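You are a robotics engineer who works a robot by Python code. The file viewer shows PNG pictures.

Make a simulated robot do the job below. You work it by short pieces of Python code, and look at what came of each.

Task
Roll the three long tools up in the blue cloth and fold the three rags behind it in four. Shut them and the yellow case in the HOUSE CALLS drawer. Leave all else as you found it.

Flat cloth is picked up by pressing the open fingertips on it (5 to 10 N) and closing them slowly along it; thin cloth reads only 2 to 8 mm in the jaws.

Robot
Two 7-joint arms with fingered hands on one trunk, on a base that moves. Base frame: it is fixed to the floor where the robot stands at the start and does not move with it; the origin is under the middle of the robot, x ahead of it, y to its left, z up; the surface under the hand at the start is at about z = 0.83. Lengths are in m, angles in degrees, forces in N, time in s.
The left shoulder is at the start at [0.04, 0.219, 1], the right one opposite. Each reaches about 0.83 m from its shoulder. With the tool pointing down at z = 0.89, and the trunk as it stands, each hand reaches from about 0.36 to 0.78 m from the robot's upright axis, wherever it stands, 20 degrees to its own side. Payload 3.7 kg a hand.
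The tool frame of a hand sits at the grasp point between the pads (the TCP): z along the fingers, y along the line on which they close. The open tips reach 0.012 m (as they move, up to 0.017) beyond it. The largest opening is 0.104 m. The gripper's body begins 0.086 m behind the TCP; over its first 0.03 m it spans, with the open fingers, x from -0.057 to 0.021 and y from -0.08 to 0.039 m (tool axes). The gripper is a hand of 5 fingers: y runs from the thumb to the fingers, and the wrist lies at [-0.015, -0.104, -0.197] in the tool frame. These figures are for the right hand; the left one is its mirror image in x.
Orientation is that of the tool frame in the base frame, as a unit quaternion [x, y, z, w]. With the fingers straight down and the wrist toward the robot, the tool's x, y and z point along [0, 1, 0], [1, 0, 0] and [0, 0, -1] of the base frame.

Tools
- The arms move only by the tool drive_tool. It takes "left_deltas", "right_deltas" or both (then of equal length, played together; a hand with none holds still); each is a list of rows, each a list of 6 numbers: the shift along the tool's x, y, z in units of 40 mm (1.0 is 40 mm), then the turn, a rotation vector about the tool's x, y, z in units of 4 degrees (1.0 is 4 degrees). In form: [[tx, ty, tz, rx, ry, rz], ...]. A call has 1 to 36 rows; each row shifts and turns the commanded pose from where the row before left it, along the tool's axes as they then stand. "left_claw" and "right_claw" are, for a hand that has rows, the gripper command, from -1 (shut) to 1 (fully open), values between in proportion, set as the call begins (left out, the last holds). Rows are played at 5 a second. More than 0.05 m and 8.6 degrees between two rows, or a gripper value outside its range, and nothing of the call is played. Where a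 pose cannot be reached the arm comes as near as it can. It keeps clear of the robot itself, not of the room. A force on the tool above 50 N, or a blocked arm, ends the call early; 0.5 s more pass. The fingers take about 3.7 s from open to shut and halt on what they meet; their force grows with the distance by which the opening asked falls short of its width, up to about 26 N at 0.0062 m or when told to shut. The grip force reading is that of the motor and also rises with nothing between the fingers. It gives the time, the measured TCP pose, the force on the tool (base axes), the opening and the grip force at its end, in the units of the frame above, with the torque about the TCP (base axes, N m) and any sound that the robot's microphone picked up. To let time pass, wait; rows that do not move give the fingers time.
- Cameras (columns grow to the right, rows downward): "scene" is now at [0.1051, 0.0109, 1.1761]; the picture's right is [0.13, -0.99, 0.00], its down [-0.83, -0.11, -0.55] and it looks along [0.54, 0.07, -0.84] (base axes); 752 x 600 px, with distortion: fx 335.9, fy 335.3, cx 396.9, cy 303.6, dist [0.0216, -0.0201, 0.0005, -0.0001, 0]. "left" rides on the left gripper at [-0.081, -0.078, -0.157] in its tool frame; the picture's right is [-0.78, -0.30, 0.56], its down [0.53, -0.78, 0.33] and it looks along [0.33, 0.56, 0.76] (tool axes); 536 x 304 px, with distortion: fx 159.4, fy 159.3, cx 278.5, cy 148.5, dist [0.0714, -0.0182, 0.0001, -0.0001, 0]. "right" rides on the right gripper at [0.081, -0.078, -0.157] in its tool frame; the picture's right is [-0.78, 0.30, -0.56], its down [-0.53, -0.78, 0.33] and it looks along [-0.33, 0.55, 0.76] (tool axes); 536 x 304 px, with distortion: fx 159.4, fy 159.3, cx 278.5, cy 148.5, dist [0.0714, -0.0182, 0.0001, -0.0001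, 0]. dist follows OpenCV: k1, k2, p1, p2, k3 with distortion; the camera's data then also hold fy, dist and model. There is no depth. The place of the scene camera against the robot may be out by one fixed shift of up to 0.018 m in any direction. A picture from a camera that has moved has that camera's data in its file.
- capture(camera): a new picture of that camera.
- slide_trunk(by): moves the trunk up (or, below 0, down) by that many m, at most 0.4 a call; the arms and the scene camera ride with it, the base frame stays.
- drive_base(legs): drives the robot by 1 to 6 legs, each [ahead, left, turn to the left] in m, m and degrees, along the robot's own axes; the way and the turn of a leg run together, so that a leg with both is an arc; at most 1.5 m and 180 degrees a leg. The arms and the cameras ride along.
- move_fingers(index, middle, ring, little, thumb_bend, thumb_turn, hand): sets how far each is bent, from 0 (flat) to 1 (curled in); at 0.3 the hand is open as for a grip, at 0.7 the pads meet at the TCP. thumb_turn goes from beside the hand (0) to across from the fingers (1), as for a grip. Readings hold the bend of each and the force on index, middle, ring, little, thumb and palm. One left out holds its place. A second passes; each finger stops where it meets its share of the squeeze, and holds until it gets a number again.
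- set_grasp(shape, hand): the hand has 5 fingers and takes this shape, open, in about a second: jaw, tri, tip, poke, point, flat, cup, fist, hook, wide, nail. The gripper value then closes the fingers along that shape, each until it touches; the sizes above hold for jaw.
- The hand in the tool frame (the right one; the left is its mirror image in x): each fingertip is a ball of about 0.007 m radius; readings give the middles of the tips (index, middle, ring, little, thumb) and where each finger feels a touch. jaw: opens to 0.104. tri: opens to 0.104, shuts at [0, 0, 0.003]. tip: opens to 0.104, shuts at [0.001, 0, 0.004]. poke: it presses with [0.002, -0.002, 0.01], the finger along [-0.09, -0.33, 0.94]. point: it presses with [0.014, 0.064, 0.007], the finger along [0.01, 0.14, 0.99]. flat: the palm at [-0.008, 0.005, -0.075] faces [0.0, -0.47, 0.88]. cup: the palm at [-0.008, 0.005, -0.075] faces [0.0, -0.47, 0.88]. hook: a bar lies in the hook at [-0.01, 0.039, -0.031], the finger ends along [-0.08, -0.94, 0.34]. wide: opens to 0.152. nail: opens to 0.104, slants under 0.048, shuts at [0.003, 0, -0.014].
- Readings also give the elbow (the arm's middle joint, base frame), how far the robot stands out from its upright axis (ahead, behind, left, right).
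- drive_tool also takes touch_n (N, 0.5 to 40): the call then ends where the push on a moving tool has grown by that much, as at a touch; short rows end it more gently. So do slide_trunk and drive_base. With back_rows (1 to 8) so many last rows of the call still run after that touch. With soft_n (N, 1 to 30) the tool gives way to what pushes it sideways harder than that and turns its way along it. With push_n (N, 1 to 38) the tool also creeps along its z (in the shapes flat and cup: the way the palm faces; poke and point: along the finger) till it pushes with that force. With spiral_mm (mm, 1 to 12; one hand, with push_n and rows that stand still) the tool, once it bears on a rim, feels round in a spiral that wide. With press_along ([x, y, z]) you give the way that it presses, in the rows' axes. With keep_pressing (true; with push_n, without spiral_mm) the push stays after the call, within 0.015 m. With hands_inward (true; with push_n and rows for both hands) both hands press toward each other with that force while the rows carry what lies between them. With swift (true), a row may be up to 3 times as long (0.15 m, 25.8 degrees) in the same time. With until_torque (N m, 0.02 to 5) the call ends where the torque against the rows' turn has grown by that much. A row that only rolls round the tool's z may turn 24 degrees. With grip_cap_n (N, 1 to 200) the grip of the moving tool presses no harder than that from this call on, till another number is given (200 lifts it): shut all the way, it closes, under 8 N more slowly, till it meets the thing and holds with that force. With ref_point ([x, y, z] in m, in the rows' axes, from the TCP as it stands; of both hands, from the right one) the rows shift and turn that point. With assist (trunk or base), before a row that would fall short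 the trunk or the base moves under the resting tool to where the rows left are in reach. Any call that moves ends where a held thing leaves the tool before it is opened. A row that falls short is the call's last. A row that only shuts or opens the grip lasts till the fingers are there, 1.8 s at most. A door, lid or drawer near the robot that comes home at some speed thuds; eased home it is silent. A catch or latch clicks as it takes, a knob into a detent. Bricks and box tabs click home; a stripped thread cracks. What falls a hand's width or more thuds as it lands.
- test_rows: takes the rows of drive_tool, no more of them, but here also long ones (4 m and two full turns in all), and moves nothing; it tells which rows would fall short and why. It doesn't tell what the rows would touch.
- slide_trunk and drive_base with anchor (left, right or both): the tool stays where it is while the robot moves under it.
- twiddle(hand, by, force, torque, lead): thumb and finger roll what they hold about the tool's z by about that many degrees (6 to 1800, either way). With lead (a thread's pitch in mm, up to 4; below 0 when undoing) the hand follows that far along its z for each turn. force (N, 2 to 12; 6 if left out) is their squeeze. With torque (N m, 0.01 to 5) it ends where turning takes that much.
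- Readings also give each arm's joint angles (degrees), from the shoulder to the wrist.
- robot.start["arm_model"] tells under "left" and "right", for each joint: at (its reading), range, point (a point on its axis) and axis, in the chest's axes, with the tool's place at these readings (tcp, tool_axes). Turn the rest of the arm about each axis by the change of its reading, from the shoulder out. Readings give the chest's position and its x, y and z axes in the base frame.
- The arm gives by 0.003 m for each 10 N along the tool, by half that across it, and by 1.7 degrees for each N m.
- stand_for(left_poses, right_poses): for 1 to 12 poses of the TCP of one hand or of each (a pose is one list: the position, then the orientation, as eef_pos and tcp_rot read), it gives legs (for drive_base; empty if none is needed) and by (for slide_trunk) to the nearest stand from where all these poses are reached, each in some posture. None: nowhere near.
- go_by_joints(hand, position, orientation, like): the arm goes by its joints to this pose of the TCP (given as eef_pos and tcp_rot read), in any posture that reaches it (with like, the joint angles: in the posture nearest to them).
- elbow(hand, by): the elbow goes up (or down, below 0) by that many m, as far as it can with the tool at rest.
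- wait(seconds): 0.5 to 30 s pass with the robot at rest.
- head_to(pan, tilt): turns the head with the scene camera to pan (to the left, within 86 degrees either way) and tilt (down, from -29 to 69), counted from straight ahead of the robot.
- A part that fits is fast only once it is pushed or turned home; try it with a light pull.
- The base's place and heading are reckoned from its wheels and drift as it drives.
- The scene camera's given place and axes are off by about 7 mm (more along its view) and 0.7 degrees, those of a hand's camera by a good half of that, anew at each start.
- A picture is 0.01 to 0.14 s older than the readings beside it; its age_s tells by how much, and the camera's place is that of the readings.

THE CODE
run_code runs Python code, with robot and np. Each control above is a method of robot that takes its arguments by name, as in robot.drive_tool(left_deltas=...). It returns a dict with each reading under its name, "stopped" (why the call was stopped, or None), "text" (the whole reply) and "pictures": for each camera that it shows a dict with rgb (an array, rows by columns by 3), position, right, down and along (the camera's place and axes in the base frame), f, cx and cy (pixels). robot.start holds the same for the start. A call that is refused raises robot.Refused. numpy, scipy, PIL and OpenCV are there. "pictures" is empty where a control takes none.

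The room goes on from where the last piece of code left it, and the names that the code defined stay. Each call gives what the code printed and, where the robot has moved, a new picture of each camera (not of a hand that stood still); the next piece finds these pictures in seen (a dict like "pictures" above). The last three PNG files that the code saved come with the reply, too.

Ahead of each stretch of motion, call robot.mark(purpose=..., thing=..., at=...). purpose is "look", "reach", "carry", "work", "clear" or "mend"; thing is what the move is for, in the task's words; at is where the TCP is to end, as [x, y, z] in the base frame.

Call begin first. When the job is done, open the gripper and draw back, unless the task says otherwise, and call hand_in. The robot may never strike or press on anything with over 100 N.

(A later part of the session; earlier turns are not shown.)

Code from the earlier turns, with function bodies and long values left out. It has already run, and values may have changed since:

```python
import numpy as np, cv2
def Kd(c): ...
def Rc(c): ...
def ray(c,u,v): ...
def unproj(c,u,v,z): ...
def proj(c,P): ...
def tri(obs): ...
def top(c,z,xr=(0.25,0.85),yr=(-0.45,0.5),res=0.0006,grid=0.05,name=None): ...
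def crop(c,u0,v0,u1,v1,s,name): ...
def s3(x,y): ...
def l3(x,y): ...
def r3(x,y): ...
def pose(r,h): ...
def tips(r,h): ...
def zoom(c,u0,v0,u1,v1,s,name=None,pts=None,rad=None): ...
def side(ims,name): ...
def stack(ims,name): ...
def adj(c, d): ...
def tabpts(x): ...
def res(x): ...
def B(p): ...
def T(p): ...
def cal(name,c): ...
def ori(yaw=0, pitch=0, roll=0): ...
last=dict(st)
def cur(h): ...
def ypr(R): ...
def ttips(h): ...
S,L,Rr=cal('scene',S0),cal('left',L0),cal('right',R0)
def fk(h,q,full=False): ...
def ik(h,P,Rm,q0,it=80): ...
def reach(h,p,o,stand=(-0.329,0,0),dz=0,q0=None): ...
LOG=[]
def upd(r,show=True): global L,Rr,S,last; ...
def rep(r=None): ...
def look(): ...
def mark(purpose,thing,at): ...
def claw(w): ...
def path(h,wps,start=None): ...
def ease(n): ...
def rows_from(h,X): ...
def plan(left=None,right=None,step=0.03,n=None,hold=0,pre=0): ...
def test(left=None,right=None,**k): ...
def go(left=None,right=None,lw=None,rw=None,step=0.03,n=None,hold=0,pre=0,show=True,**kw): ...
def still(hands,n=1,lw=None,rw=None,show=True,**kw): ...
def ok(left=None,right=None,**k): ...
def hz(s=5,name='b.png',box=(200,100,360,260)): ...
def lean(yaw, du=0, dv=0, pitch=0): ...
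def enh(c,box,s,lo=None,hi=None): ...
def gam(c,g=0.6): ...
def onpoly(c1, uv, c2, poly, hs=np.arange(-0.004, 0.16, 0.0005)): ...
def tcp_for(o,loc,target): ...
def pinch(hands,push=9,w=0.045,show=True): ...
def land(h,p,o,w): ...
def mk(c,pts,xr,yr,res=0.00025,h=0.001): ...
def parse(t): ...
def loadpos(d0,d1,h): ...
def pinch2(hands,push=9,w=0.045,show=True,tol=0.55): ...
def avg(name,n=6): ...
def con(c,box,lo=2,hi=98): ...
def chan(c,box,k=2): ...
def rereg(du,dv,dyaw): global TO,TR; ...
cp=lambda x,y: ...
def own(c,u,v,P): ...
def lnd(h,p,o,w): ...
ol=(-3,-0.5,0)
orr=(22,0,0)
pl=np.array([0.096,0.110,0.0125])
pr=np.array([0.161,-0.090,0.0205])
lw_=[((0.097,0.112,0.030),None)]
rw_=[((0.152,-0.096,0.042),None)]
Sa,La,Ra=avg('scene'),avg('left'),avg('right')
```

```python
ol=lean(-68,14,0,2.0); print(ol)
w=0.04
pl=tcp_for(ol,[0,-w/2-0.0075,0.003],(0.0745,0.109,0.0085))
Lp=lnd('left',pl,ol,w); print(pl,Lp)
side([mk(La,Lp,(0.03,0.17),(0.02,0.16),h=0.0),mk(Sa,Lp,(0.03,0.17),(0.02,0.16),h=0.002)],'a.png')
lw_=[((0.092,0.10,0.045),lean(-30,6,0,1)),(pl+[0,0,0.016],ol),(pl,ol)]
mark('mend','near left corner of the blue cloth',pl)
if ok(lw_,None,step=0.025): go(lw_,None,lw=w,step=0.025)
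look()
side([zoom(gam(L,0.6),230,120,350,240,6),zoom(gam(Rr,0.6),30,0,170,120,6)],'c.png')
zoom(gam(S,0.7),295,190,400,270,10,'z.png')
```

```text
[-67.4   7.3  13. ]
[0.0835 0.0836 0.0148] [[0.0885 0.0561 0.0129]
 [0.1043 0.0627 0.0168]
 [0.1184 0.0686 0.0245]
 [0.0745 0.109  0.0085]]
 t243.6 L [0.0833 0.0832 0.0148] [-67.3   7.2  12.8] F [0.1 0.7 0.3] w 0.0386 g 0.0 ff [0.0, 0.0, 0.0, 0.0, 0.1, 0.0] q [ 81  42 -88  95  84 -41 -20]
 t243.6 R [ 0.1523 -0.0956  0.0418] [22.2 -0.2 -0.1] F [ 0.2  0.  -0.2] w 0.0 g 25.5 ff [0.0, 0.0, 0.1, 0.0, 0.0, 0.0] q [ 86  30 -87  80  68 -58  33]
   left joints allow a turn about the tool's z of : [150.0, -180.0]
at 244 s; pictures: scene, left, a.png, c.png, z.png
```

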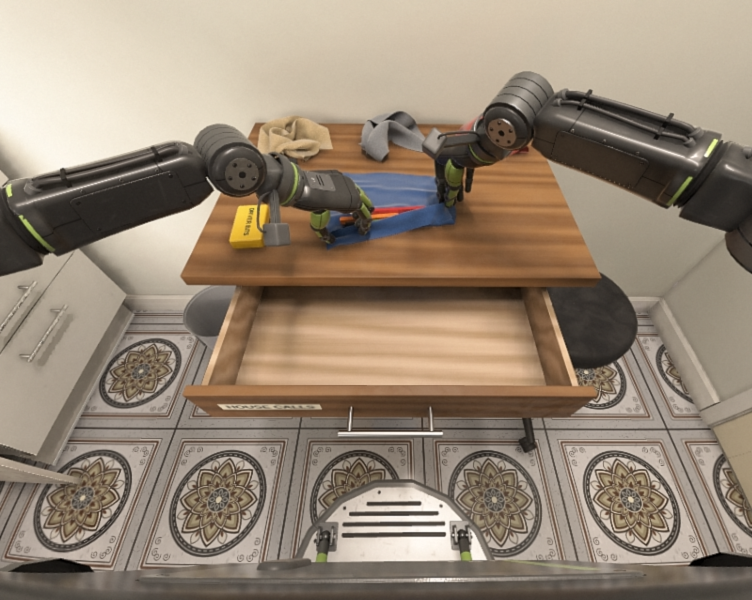

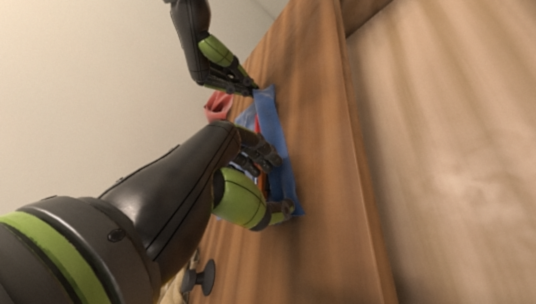

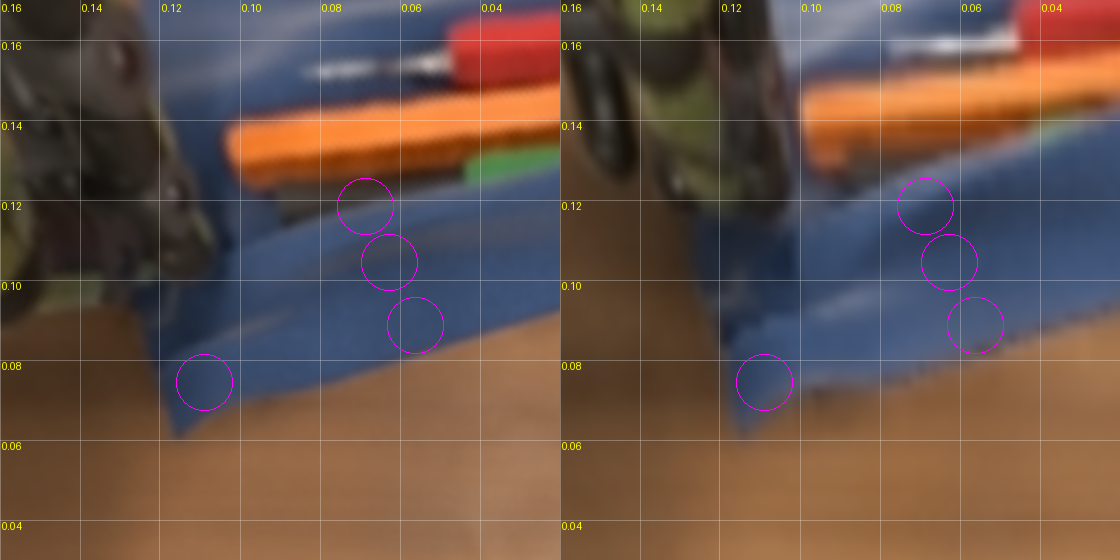

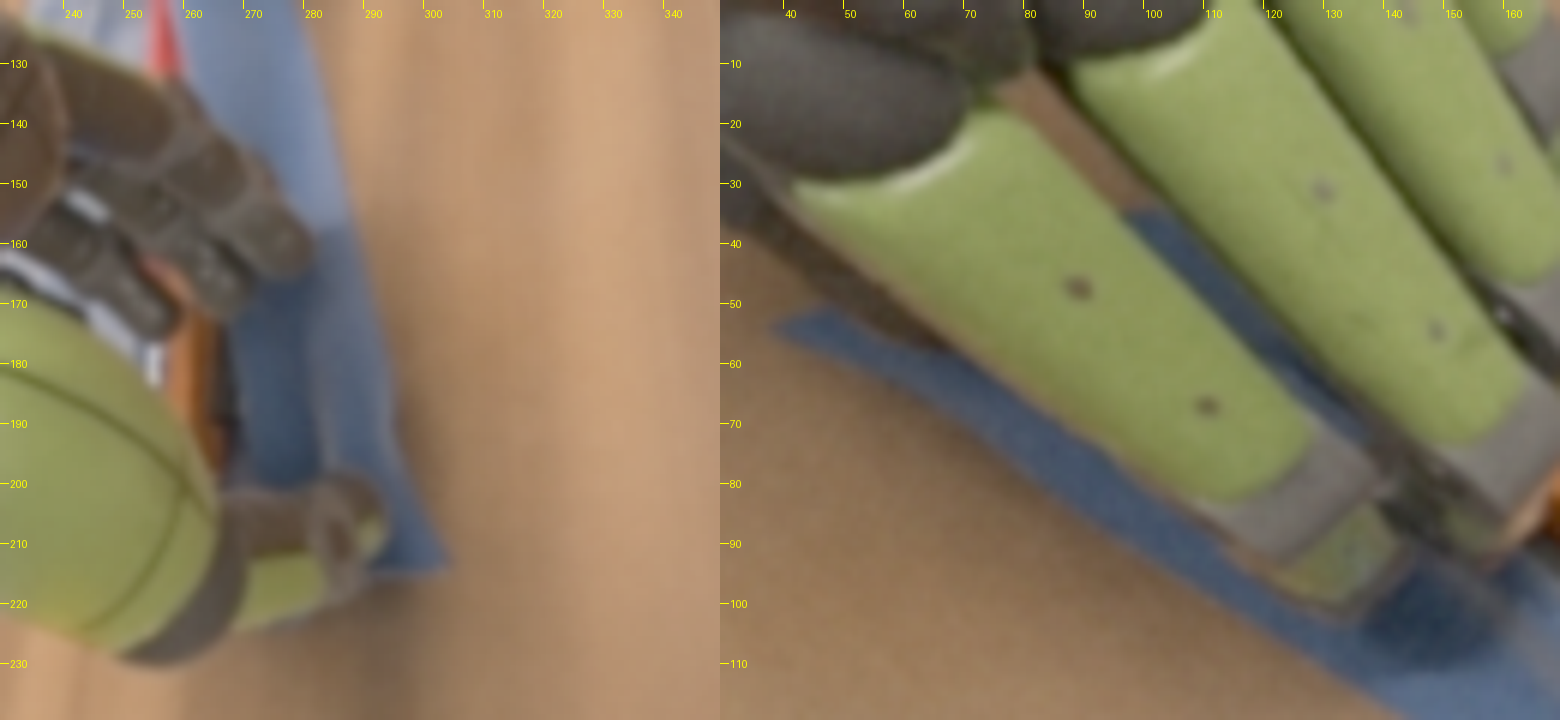

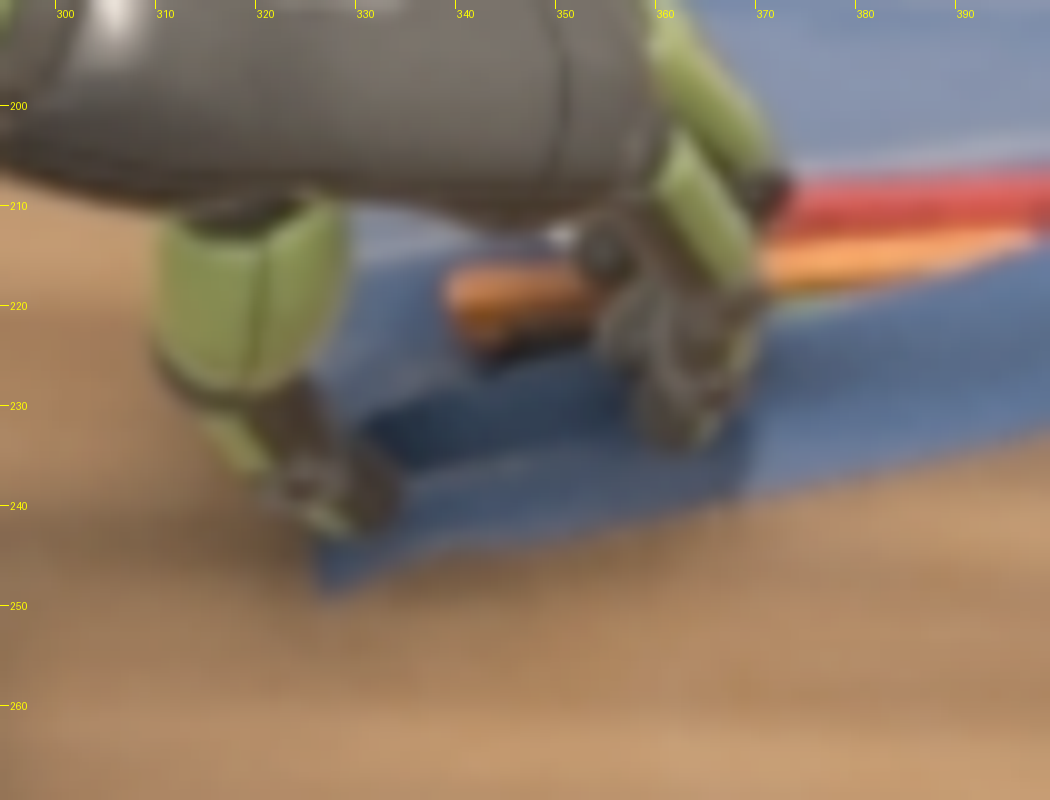

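```python
def pinch2(hands,push=9,w=0.045,show=True,tol=0.55,step=1.2,bias=0.0):
    d0=dict(last); kw={}
    if len(hands)==1: kw['press_along']=[float(a) for a in cur(hands[0])[1].inv().apply([0,0,-1])]
    still(hands,n=3,push_n=push,show=False,**kw)
    for it in range(3):
        a={};need=False
        for h in hands:
            (x,y),F=loadpos(d0,last,h); half=last[h+'_width']/2+0.0075
            print(h,'load at',x,y,'of',round(half,3),F,ypr(cur(h)[1]),cur(h)[0])
            rx=0.
            if abs(y-bias*half)>tol*half: rx=np.sign(y-bias*half)*step; need=True
            a[h+'_deltas']=[[0,0,0,-rx/4,0,0],[0.]*6]
        if not need or it==2: break
        r=robot.drive_tool(**a,push_n=push,**kw); LOG.append(r['text']); upd(r,False)
    k={('lw' if h=='left' else 'rw'):0 for h in hands}
    r=still(hands,n=int(w/0.028*5)+2,push_n=push,show=show,**k,**kw)
    for h in hands:
        f=np.array(last[h+'_fingertips']); print(h,'gap index/middle - thumb',np.round(f[:2,1]-f[4,1],4),'thumb',f[4])
    return r
go([((0.0835,0.0836,0.0115),(-67.4,3.0,13))],None,n=2,show=False)
pinch2(('left',),push=9,w=0.04,bias=-0.15)
go([((0.086,0.088,0.032),None)],None,step=0.01)
print(last['left_fingertips'])
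look()
side([zoom(gam(L,0.6),230,120,350,240,6),zoom(gam(Rr,0.6),30,0,170,120,6)],'c.png')
zoom(gam(S,0.7),295,170,470,270,8,'z.png')
```

```text
left load at -0.0009 -0.031 of 0.028 [  0.2  -1.1 -10.4] [-67.6   2.7  13.2] [0.0833 0.083  0.0086]
left load at -0.0037 -0.0204 of 0.027 [ 0.8 -1.2 -8. ] [-67.2   1.8  13.5] [0.0833 0.0837 0.0081]
left load at -0.0034 -0.028 of 0.027 [ 0.9 -1.2 -8.1] [-67.5   0.5  13.4] [0.0834 0.0837 0.008 ]
 t250.7 L [0.0839 0.0826 0.0096] [-67.3   1.2  13.4] F [0.6 0.  9.3] w 0.0 g 26.1 ff [0.1, 0.0, 0.1, 0.1, 0.0, 0.1] q [ 83  38 -90  93  80 -46 -15]
 t250.7 R [ 0.1516 -0.0955  0.0415] [22.1 -0.1 -0.1] F [-0.4  1.7 -0.5] w 0.0 g 26.1 ff [0.1, 0.0, 0.0, 0.1, 0.1, 0.0] q [ 86  30 -87  79  68 -58  33]
   left_mean force : [-0.44, -0.54, 9.38]
   right_mean force : [-0.14, 1.88, -0.59]
   left joints allow a turn about the tool's z of : [150.0, -180.0]
left gap index/middle - thumb [0.0061 0.0008] thumb [-0.0007  0.0027  0.0014]
 t252.0 L [0.0855 0.0891 0.0264] [-67.3   0.7  13.3] F [ 0.5 -0.2  0.1] w 0.0 g 11.6 ff [0.0, 0.0, 0.0, 0.0, 0.1, 0.0] q [ 85  39 -89  93  83 -49 -16]
 t252.0 R [ 0.1521 -0.0959  0.0415] [22.1 -0.2 -0.1] F [ 0.1  0.2 -0.2] w 0.0 g 26.0 ff [0.0, 0.0, 0.0, 0.1, 0.0, 0.0] q [ 86  30 -87  80  68 -58  33]
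   left joints allow a turn about the tool's z of : [140.0, -180.0]
[[-0.0074, 0.01, 0.0059], [0.0111, 0.0018, 0.006], [0.0279, 0.0002, -0.001], [0.0424, 0.002, -0.0114], [-0.0006, 0.004, 0.0021]]
at 252 s; pictures: scene, left, c.png, z.png
```

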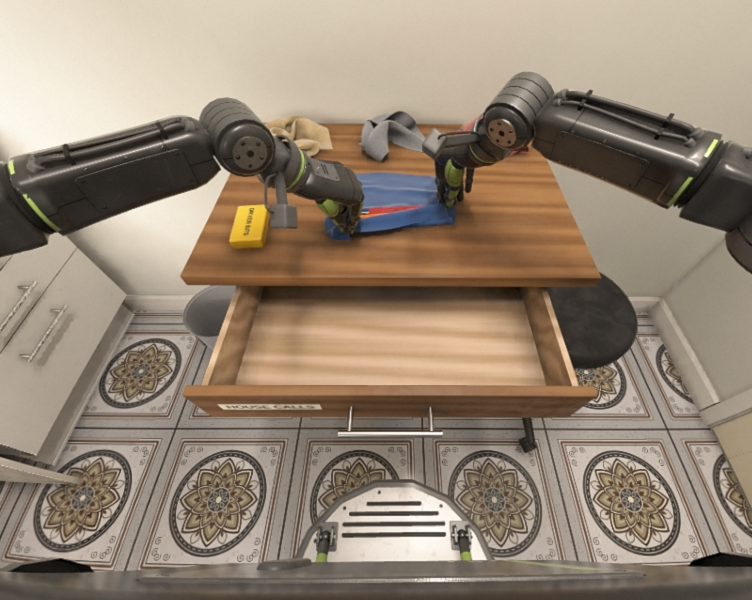

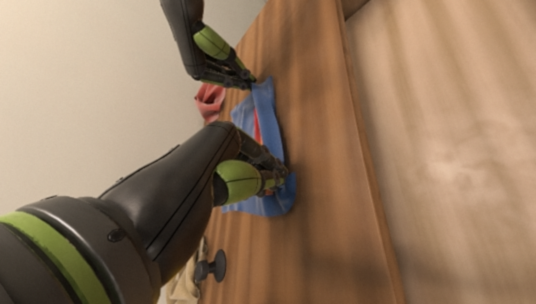

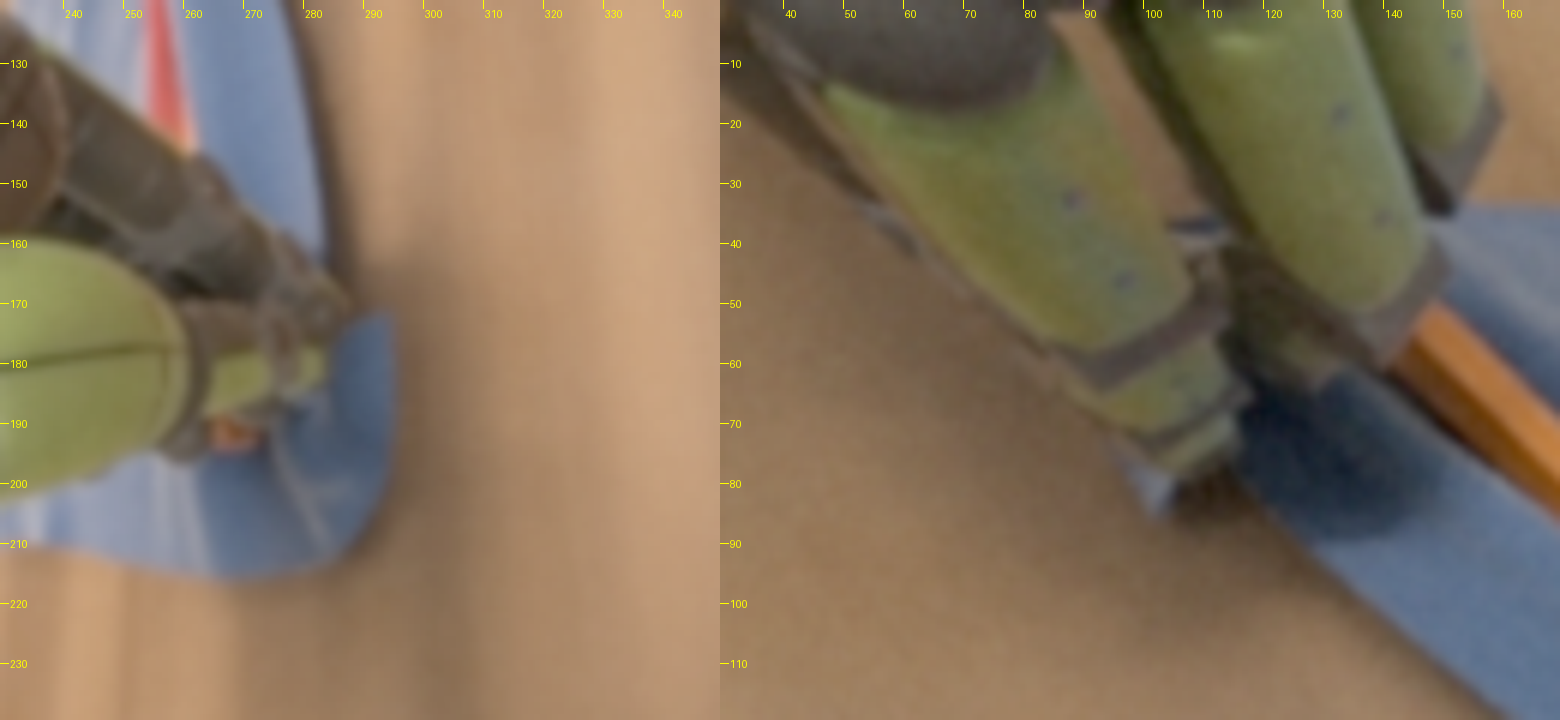

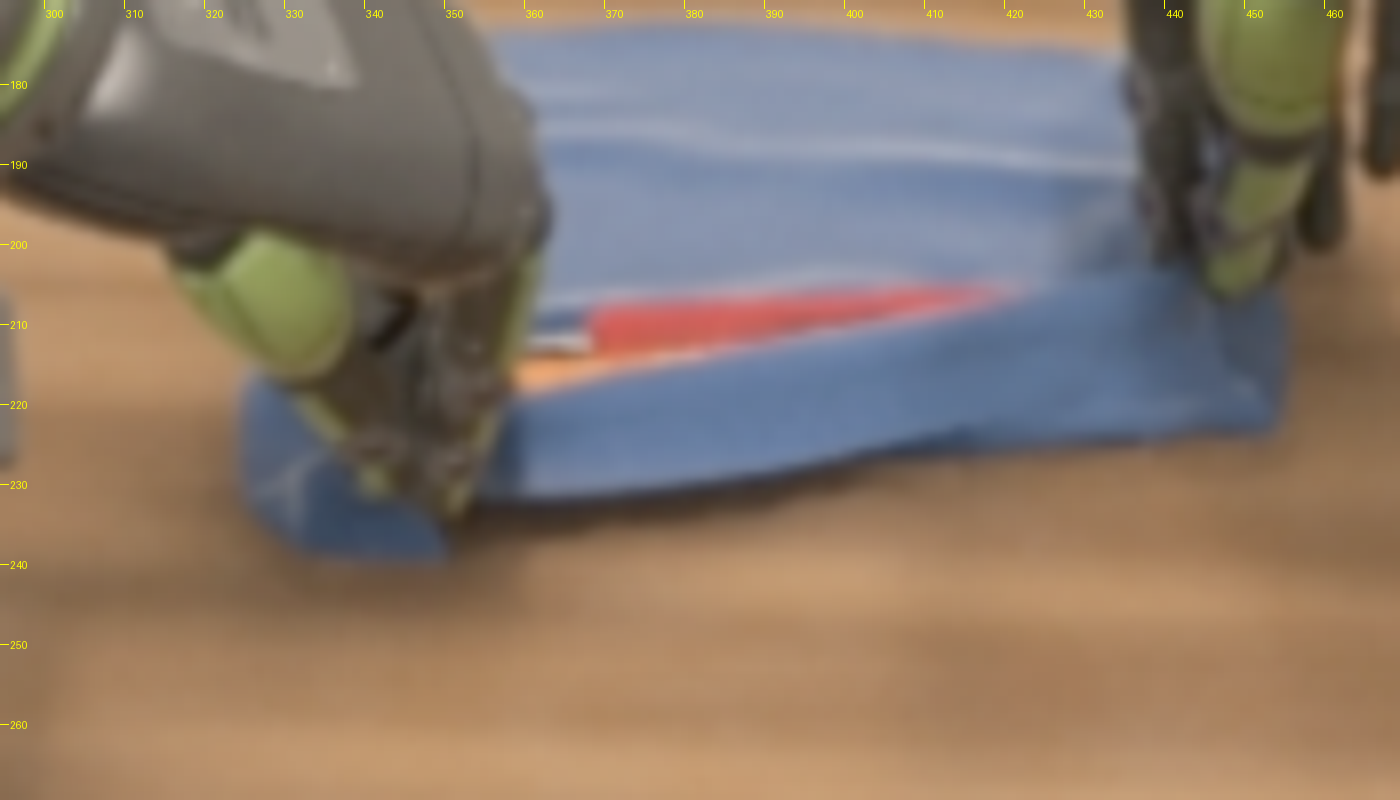

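```python
lw_=[((0.105,0.098,0.055),(-55,2,10))]
rw_=[((0.140,-0.102,0.062),(20,0,0))]
go(lw_,rw_,step=0.012)
print(last['left_fingertips'])
look()
side([zoom(gam(L,0.6),200,60,380,240,4),zoom(gam(Rr,0.6),60,0,330,230,4)],'c.png')
zoom(gam(S,0.7),295,160,470,260,8,'z.png')
```

```text
t254.2 L [0.105  0.0984 0.0548] [-55.    1.8  10.1] F [ 0.3 -0.   0.1] w 0.0 g 23.4 ff [0.1, 0.0, 0.0, 0.0, 0.0, 0.0] q [ 88  38 -88  91  80 -52  -3]
 t254.2 R [ 0.1405 -0.1029  0.0619] [20.3 -0.3  0. ] F [ 0.3 -0.  -0.3] w 0.0 g 25.8 ff [0.0, 0.0, 0.0, 0.0, 0.0, 0.0] q [ 88  32 -86  84  67 -62  36]
   left joints allow a turn about the tool's z of : [100.0, -190.0]
   right joints allow a turn about the tool's z of : [110.0, -80.0]
[[-0.0066, 0.0024, 0.0027], [0.0105, -0.0061, 0.0004], [0.0279, 0.0002, -0.001], [0.0424, 0.002, -0.0114], [0.0021, 0.0139, -0.0025]]
at 254 s; pictures: scene, right, left, c.png, z.png
```

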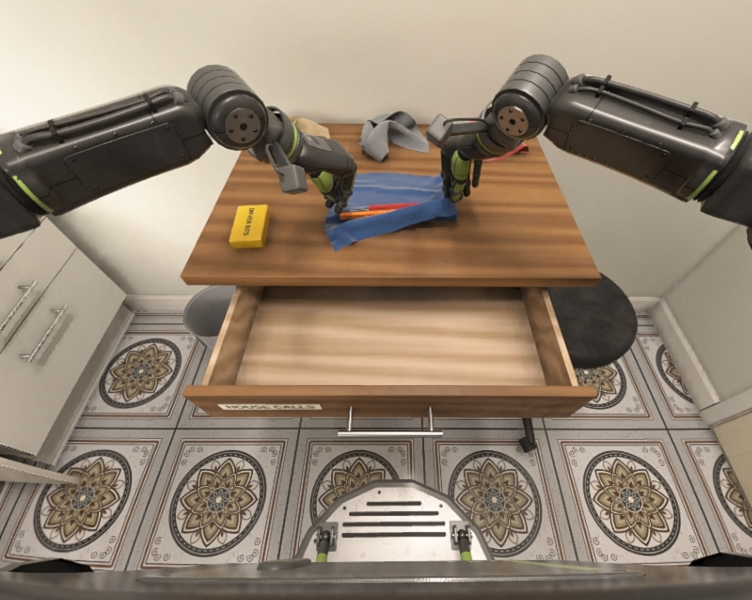

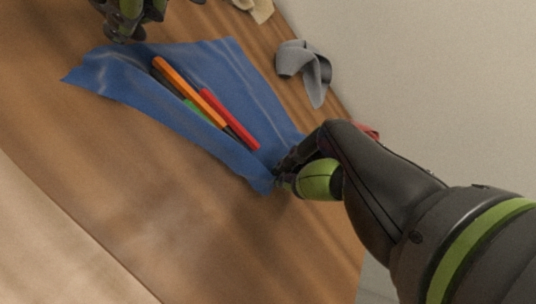

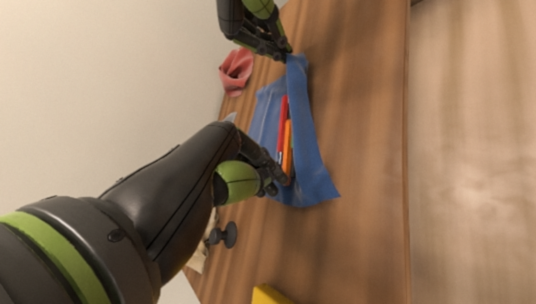

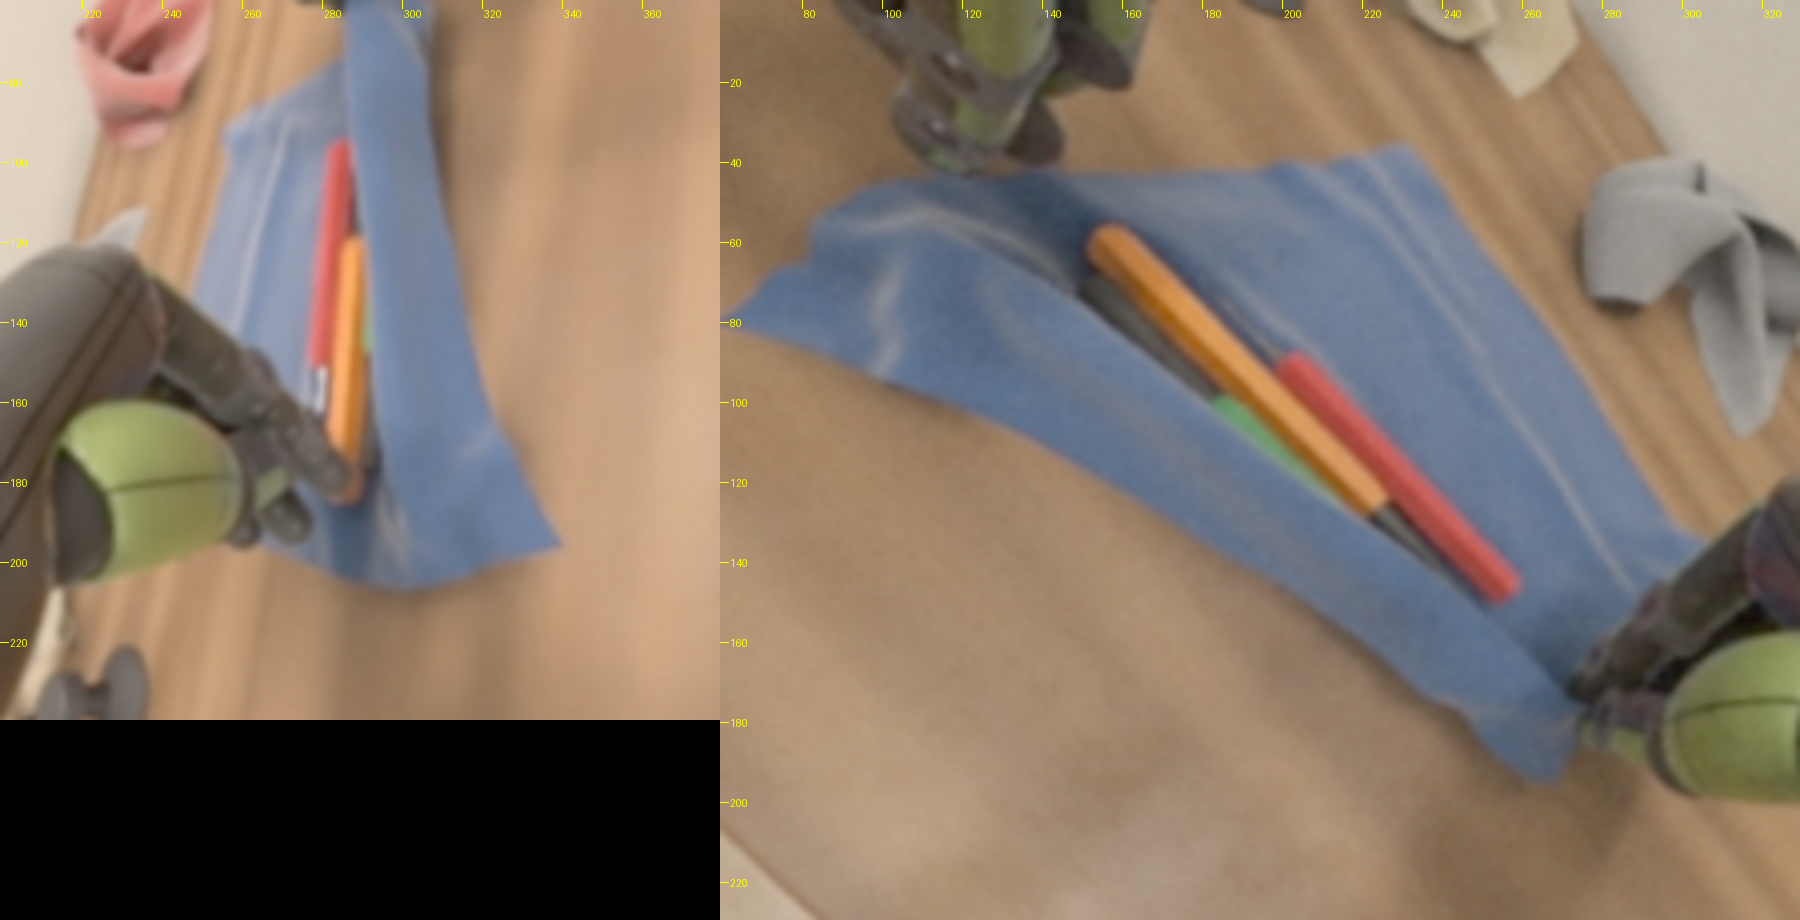

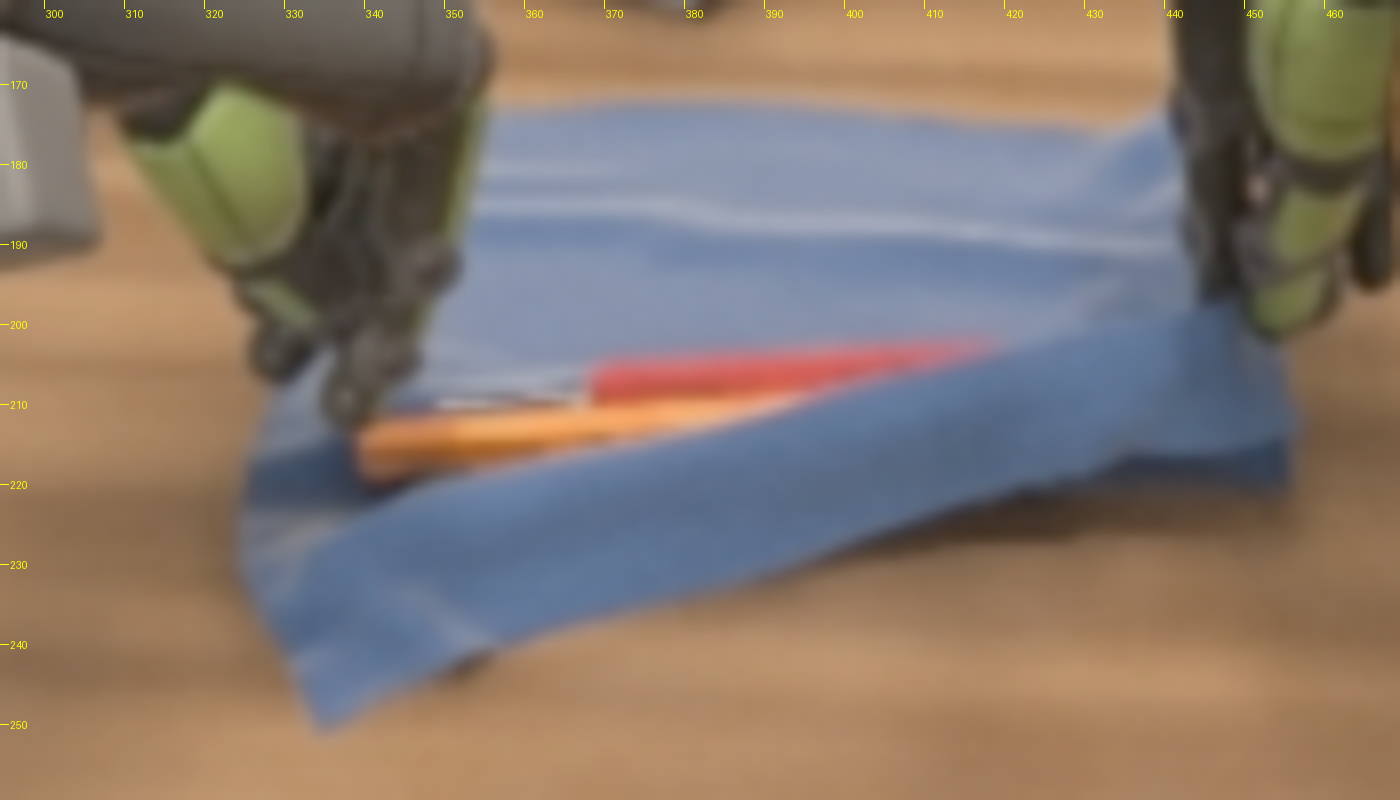

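```python
print(tri([(S,335,251),(L,340,196),(Rr,57,81)]), unproj(L,340,196,-0.001))
side([top(L,0.0,(0.0,0.2),(-0.15,0.15),0.0004,0.02),top(S,0.002,(0.0,0.2),(-0.15,0.15),0.0004,0.02)],'a.png')
```

```text
(array([0.0565, 0.1028, 0.0026]), [0.003, 0.0037, 0.0041]) [ 0.0542  0.1036 -0.001 ]
at 254 s; pictures: a.png
```

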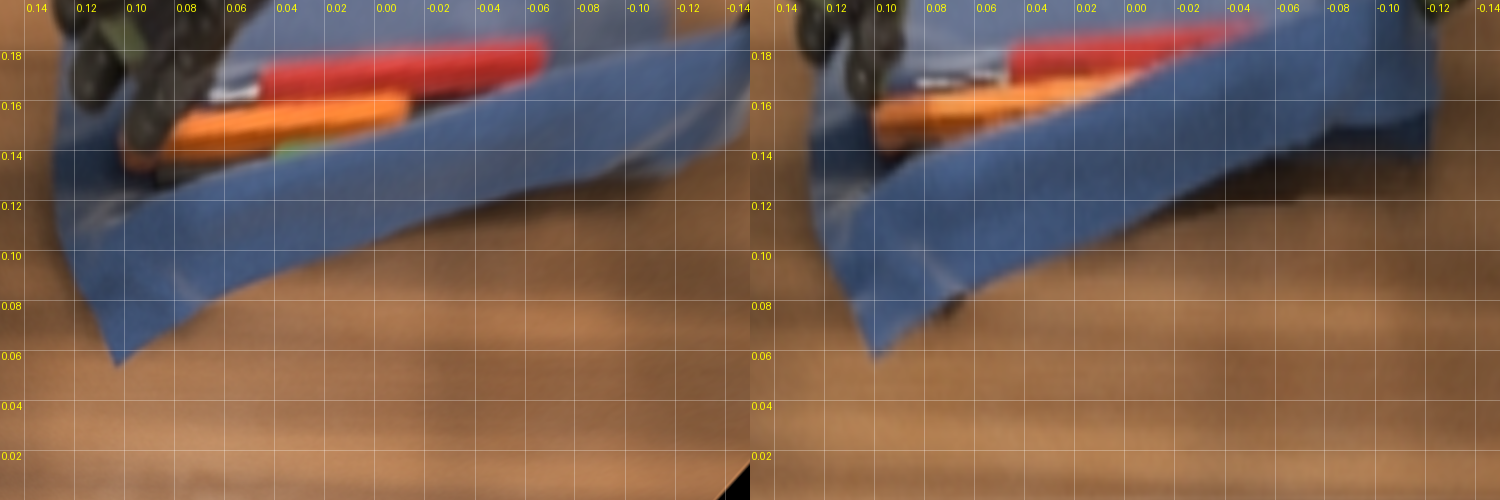

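```python
ol=(-5,-8,0); w=0.03
pl=tcp_for(ol,[0.0025,w/2+0.007,0.004],(0.094,0.096,0.008))
lw_=[(pl+[0,0,0.025],(-15,-5,2)),(pl,ol)]
rw_=[((0.115,-0.105,0.058),(20,-10,0)),((0.092,-0.106,0.044),(20,-20,0))]
mark('mend','near edge of the blue cloth',pl+[-0.085,0.008,-0.003])
if ok(lw_,rw_,step=0.025):
    go(lw_,rw_,lw=w,step=0.025)
    still(('left',),n=2,push_n=4.5)
look()
side([zoom(gam(L,0.6),220,60,420,240,4),zoom(gam(Rr,0.6),60,0,330,230,4)],'c.png')
zoom(gam(S,0.7),295,160,470,260,8,'z.png')
```

```text
t257.3 L [0.0726 0.0949 0.0149] [-5.  -7.8 -0.2] F [0.  0.3 0.4] w 0.0294 g 0.0 ff [0.0, 0.0, 0.0, 0.0, 0.0, 0.0] q [ 87  32 -92  96  62 -72  64]
 t257.3 R [ 0.0919 -0.1053  0.0438] [ 19.9 -19.6  -0.2] F [ 0.3 -0.1 -0.6] w 0.0 g 25.9 ff [0.0, 0.0, 0.0, 0.1, 0.0, 0.0] q [ 90  26 -88  77  81 -77  32]
   left joints allow a turn about the tool's z of : [120.0, -120.0]
   right joints allow a turn about the tool's z of : [100.0, -70.0]
 t258.0 L [0.073  0.0947 0.0117] [-5.  -7.8 -0.2] F [0.4 0.3 0.3] w 0.0294 g 0.1 ff [0.0, 0.0, 0.0, 0.0, 0.0, 0.0] q [ 87  32 -92  96  61 -72  64]
 t258.0 R [ 0.0919 -0.1054  0.0433] [ 19.9 -19.7  -0.1] F [ 0.4 -0.2 -0.4] w 0.0 g 26.0 ff [0.0, 0.0, 0.0, 0.0, 0.0, 0.0] q [ 90  26 -88  77  81 -77  32]
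   left_mean force : [0.28, 0.27, 0.36]
   right_mean force : [0.34, -0.29, -0.41]
   left joints allow a turn about the tool's z of : [120.0, -120.0]
at 258 s; pictures: scene, right, left, c.png, z.png
```

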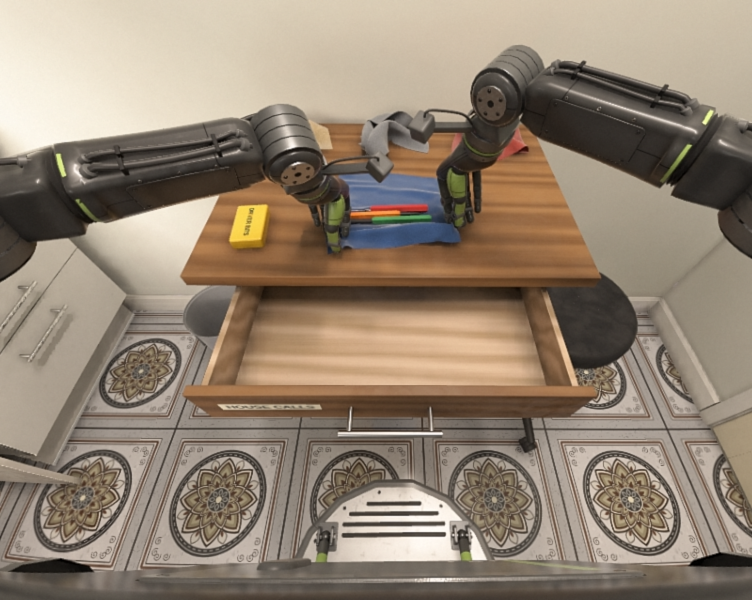

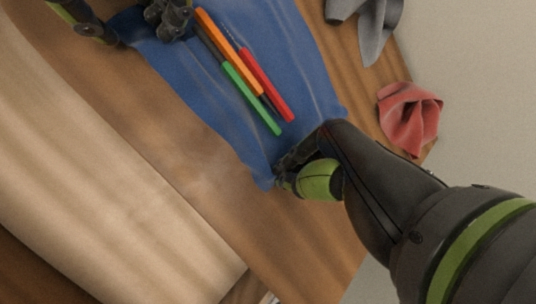

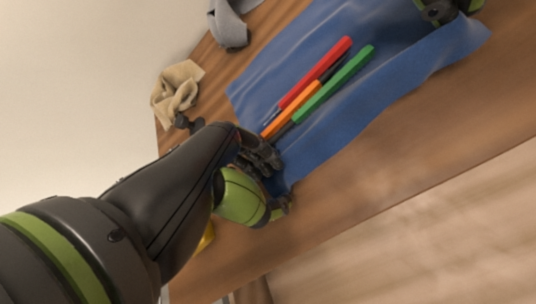

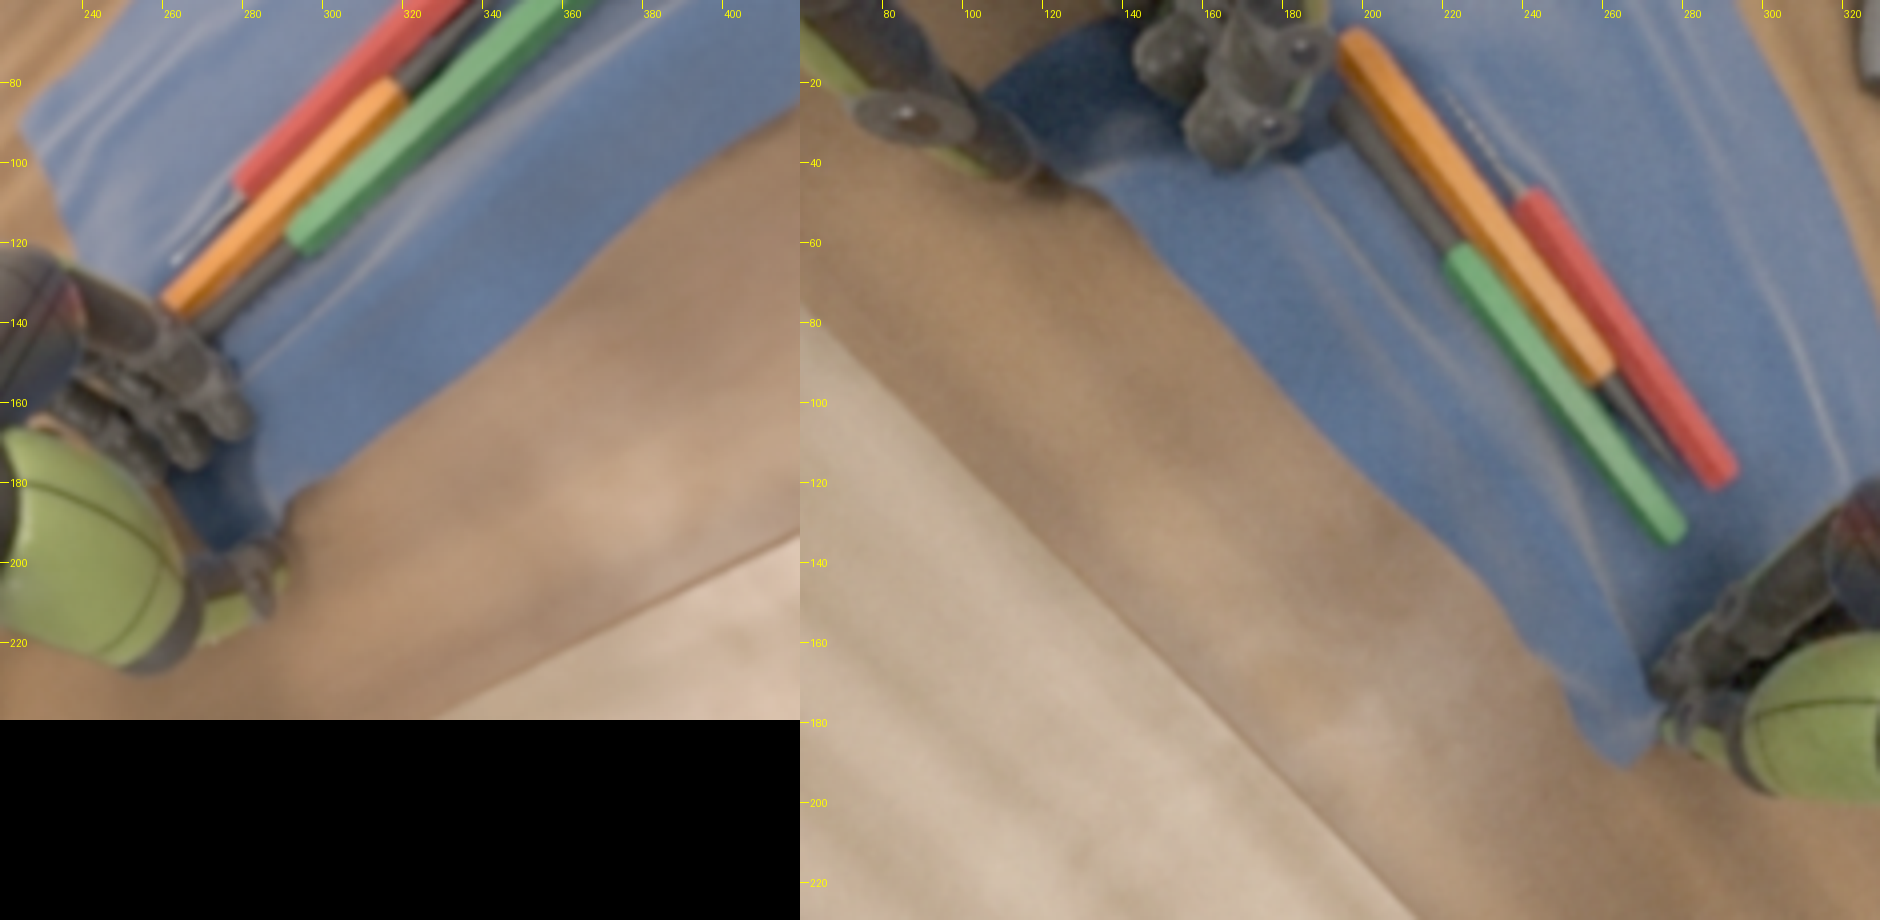

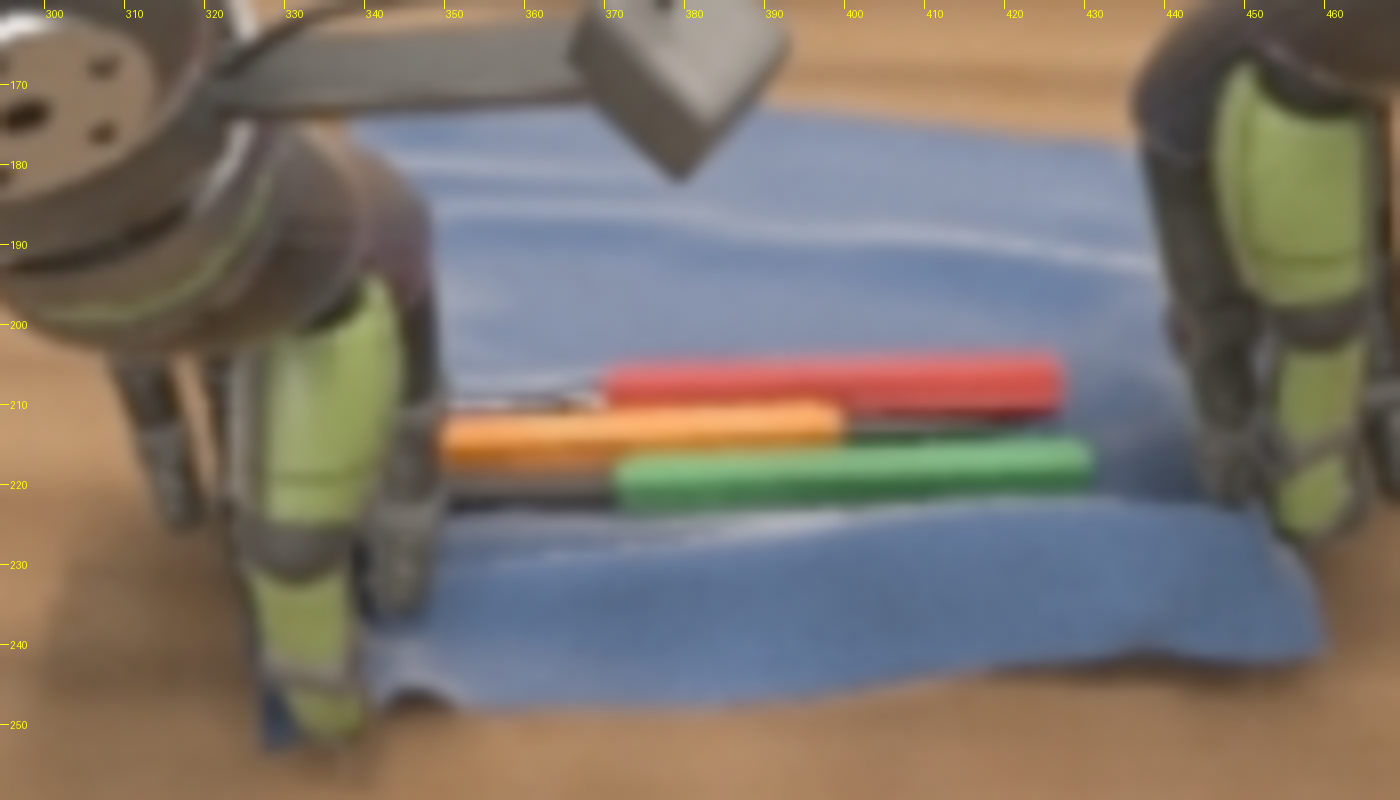

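```python
still(('left',),n=3,push_n=5)
Pl=cur('left')[0];Pr=cur('right')[0]
lw_=[(Pl+[-0.084,0.004,0],None)]
rw_=[(Pr+[-0.083,-0.001,-0.006],None)]
if last['left_wrist_force'][2]>2.5 and ok(lw_,rw_,step=0.014):
    go(lw_,rw_,step=0.014)
look()
side([zoom(gam(L,0.6),220,40,500,260,3),zoom(gam(Rr,0.6),60,0,330,230,4)],'c.png')
zoom(gam(S,0.7),295,200,480,310,8,'z.png')
```

```text
t259.3 L [0.0723 0.0944 0.0097] [-5.  -7.6 -0.2] F [0.7 0.2 3.3] w 0.0308 g 0.1 ff [0.1, 0.1, 0.0, 0.1, 0.0, 0.0] q [ 87  32 -92  96  61 -72  64]
 t259.3 R [ 0.0917 -0.1056  0.0435] [ 19.9 -19.6  -0.2] F [ 0.4 -0.2 -0.5] w 0.0 g 25.8 ff [0.0, 0.1, 0.0, 0.1, 0.0, 0.0] q [ 90  26 -88  77  81 -77  31]
   left_mean force : [0.61, 0.13, 2.12]
   right_mean force : [0.35, -0.29, -0.43]
   left joints allow a turn about the tool's z of : [120.0, -120.0]
 t261.6 L [-0.0108  0.0984  0.0107] [-5.1 -7.4 -0.4] F [ 1.1 -0.   5. ] w 0.0305 g 0.0 ff [0.0, 0.0, 0.1, 0.1, 0.1, 0.0] q [ 87  39 -93 116  57 -78  76]
 t261.6 R [ 0.0081 -0.1064  0.0381] [ 19.9 -19.9   0.2] F [ 0.5 -0.  -0.3] w 0.0 g 26.0 ff [0.0, 0.0, 0.1, 0.0, 0.1, 0.0] q [ 89  36 -88 100  77 -79  46]
   left joints allow a turn about the tool's z of : [210.0, -120.0]
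   right joints allow a turn about the tool's z of : [130.0, -120.0]
at 262 s; pictures: scene, right, left, c.png, z.png
```

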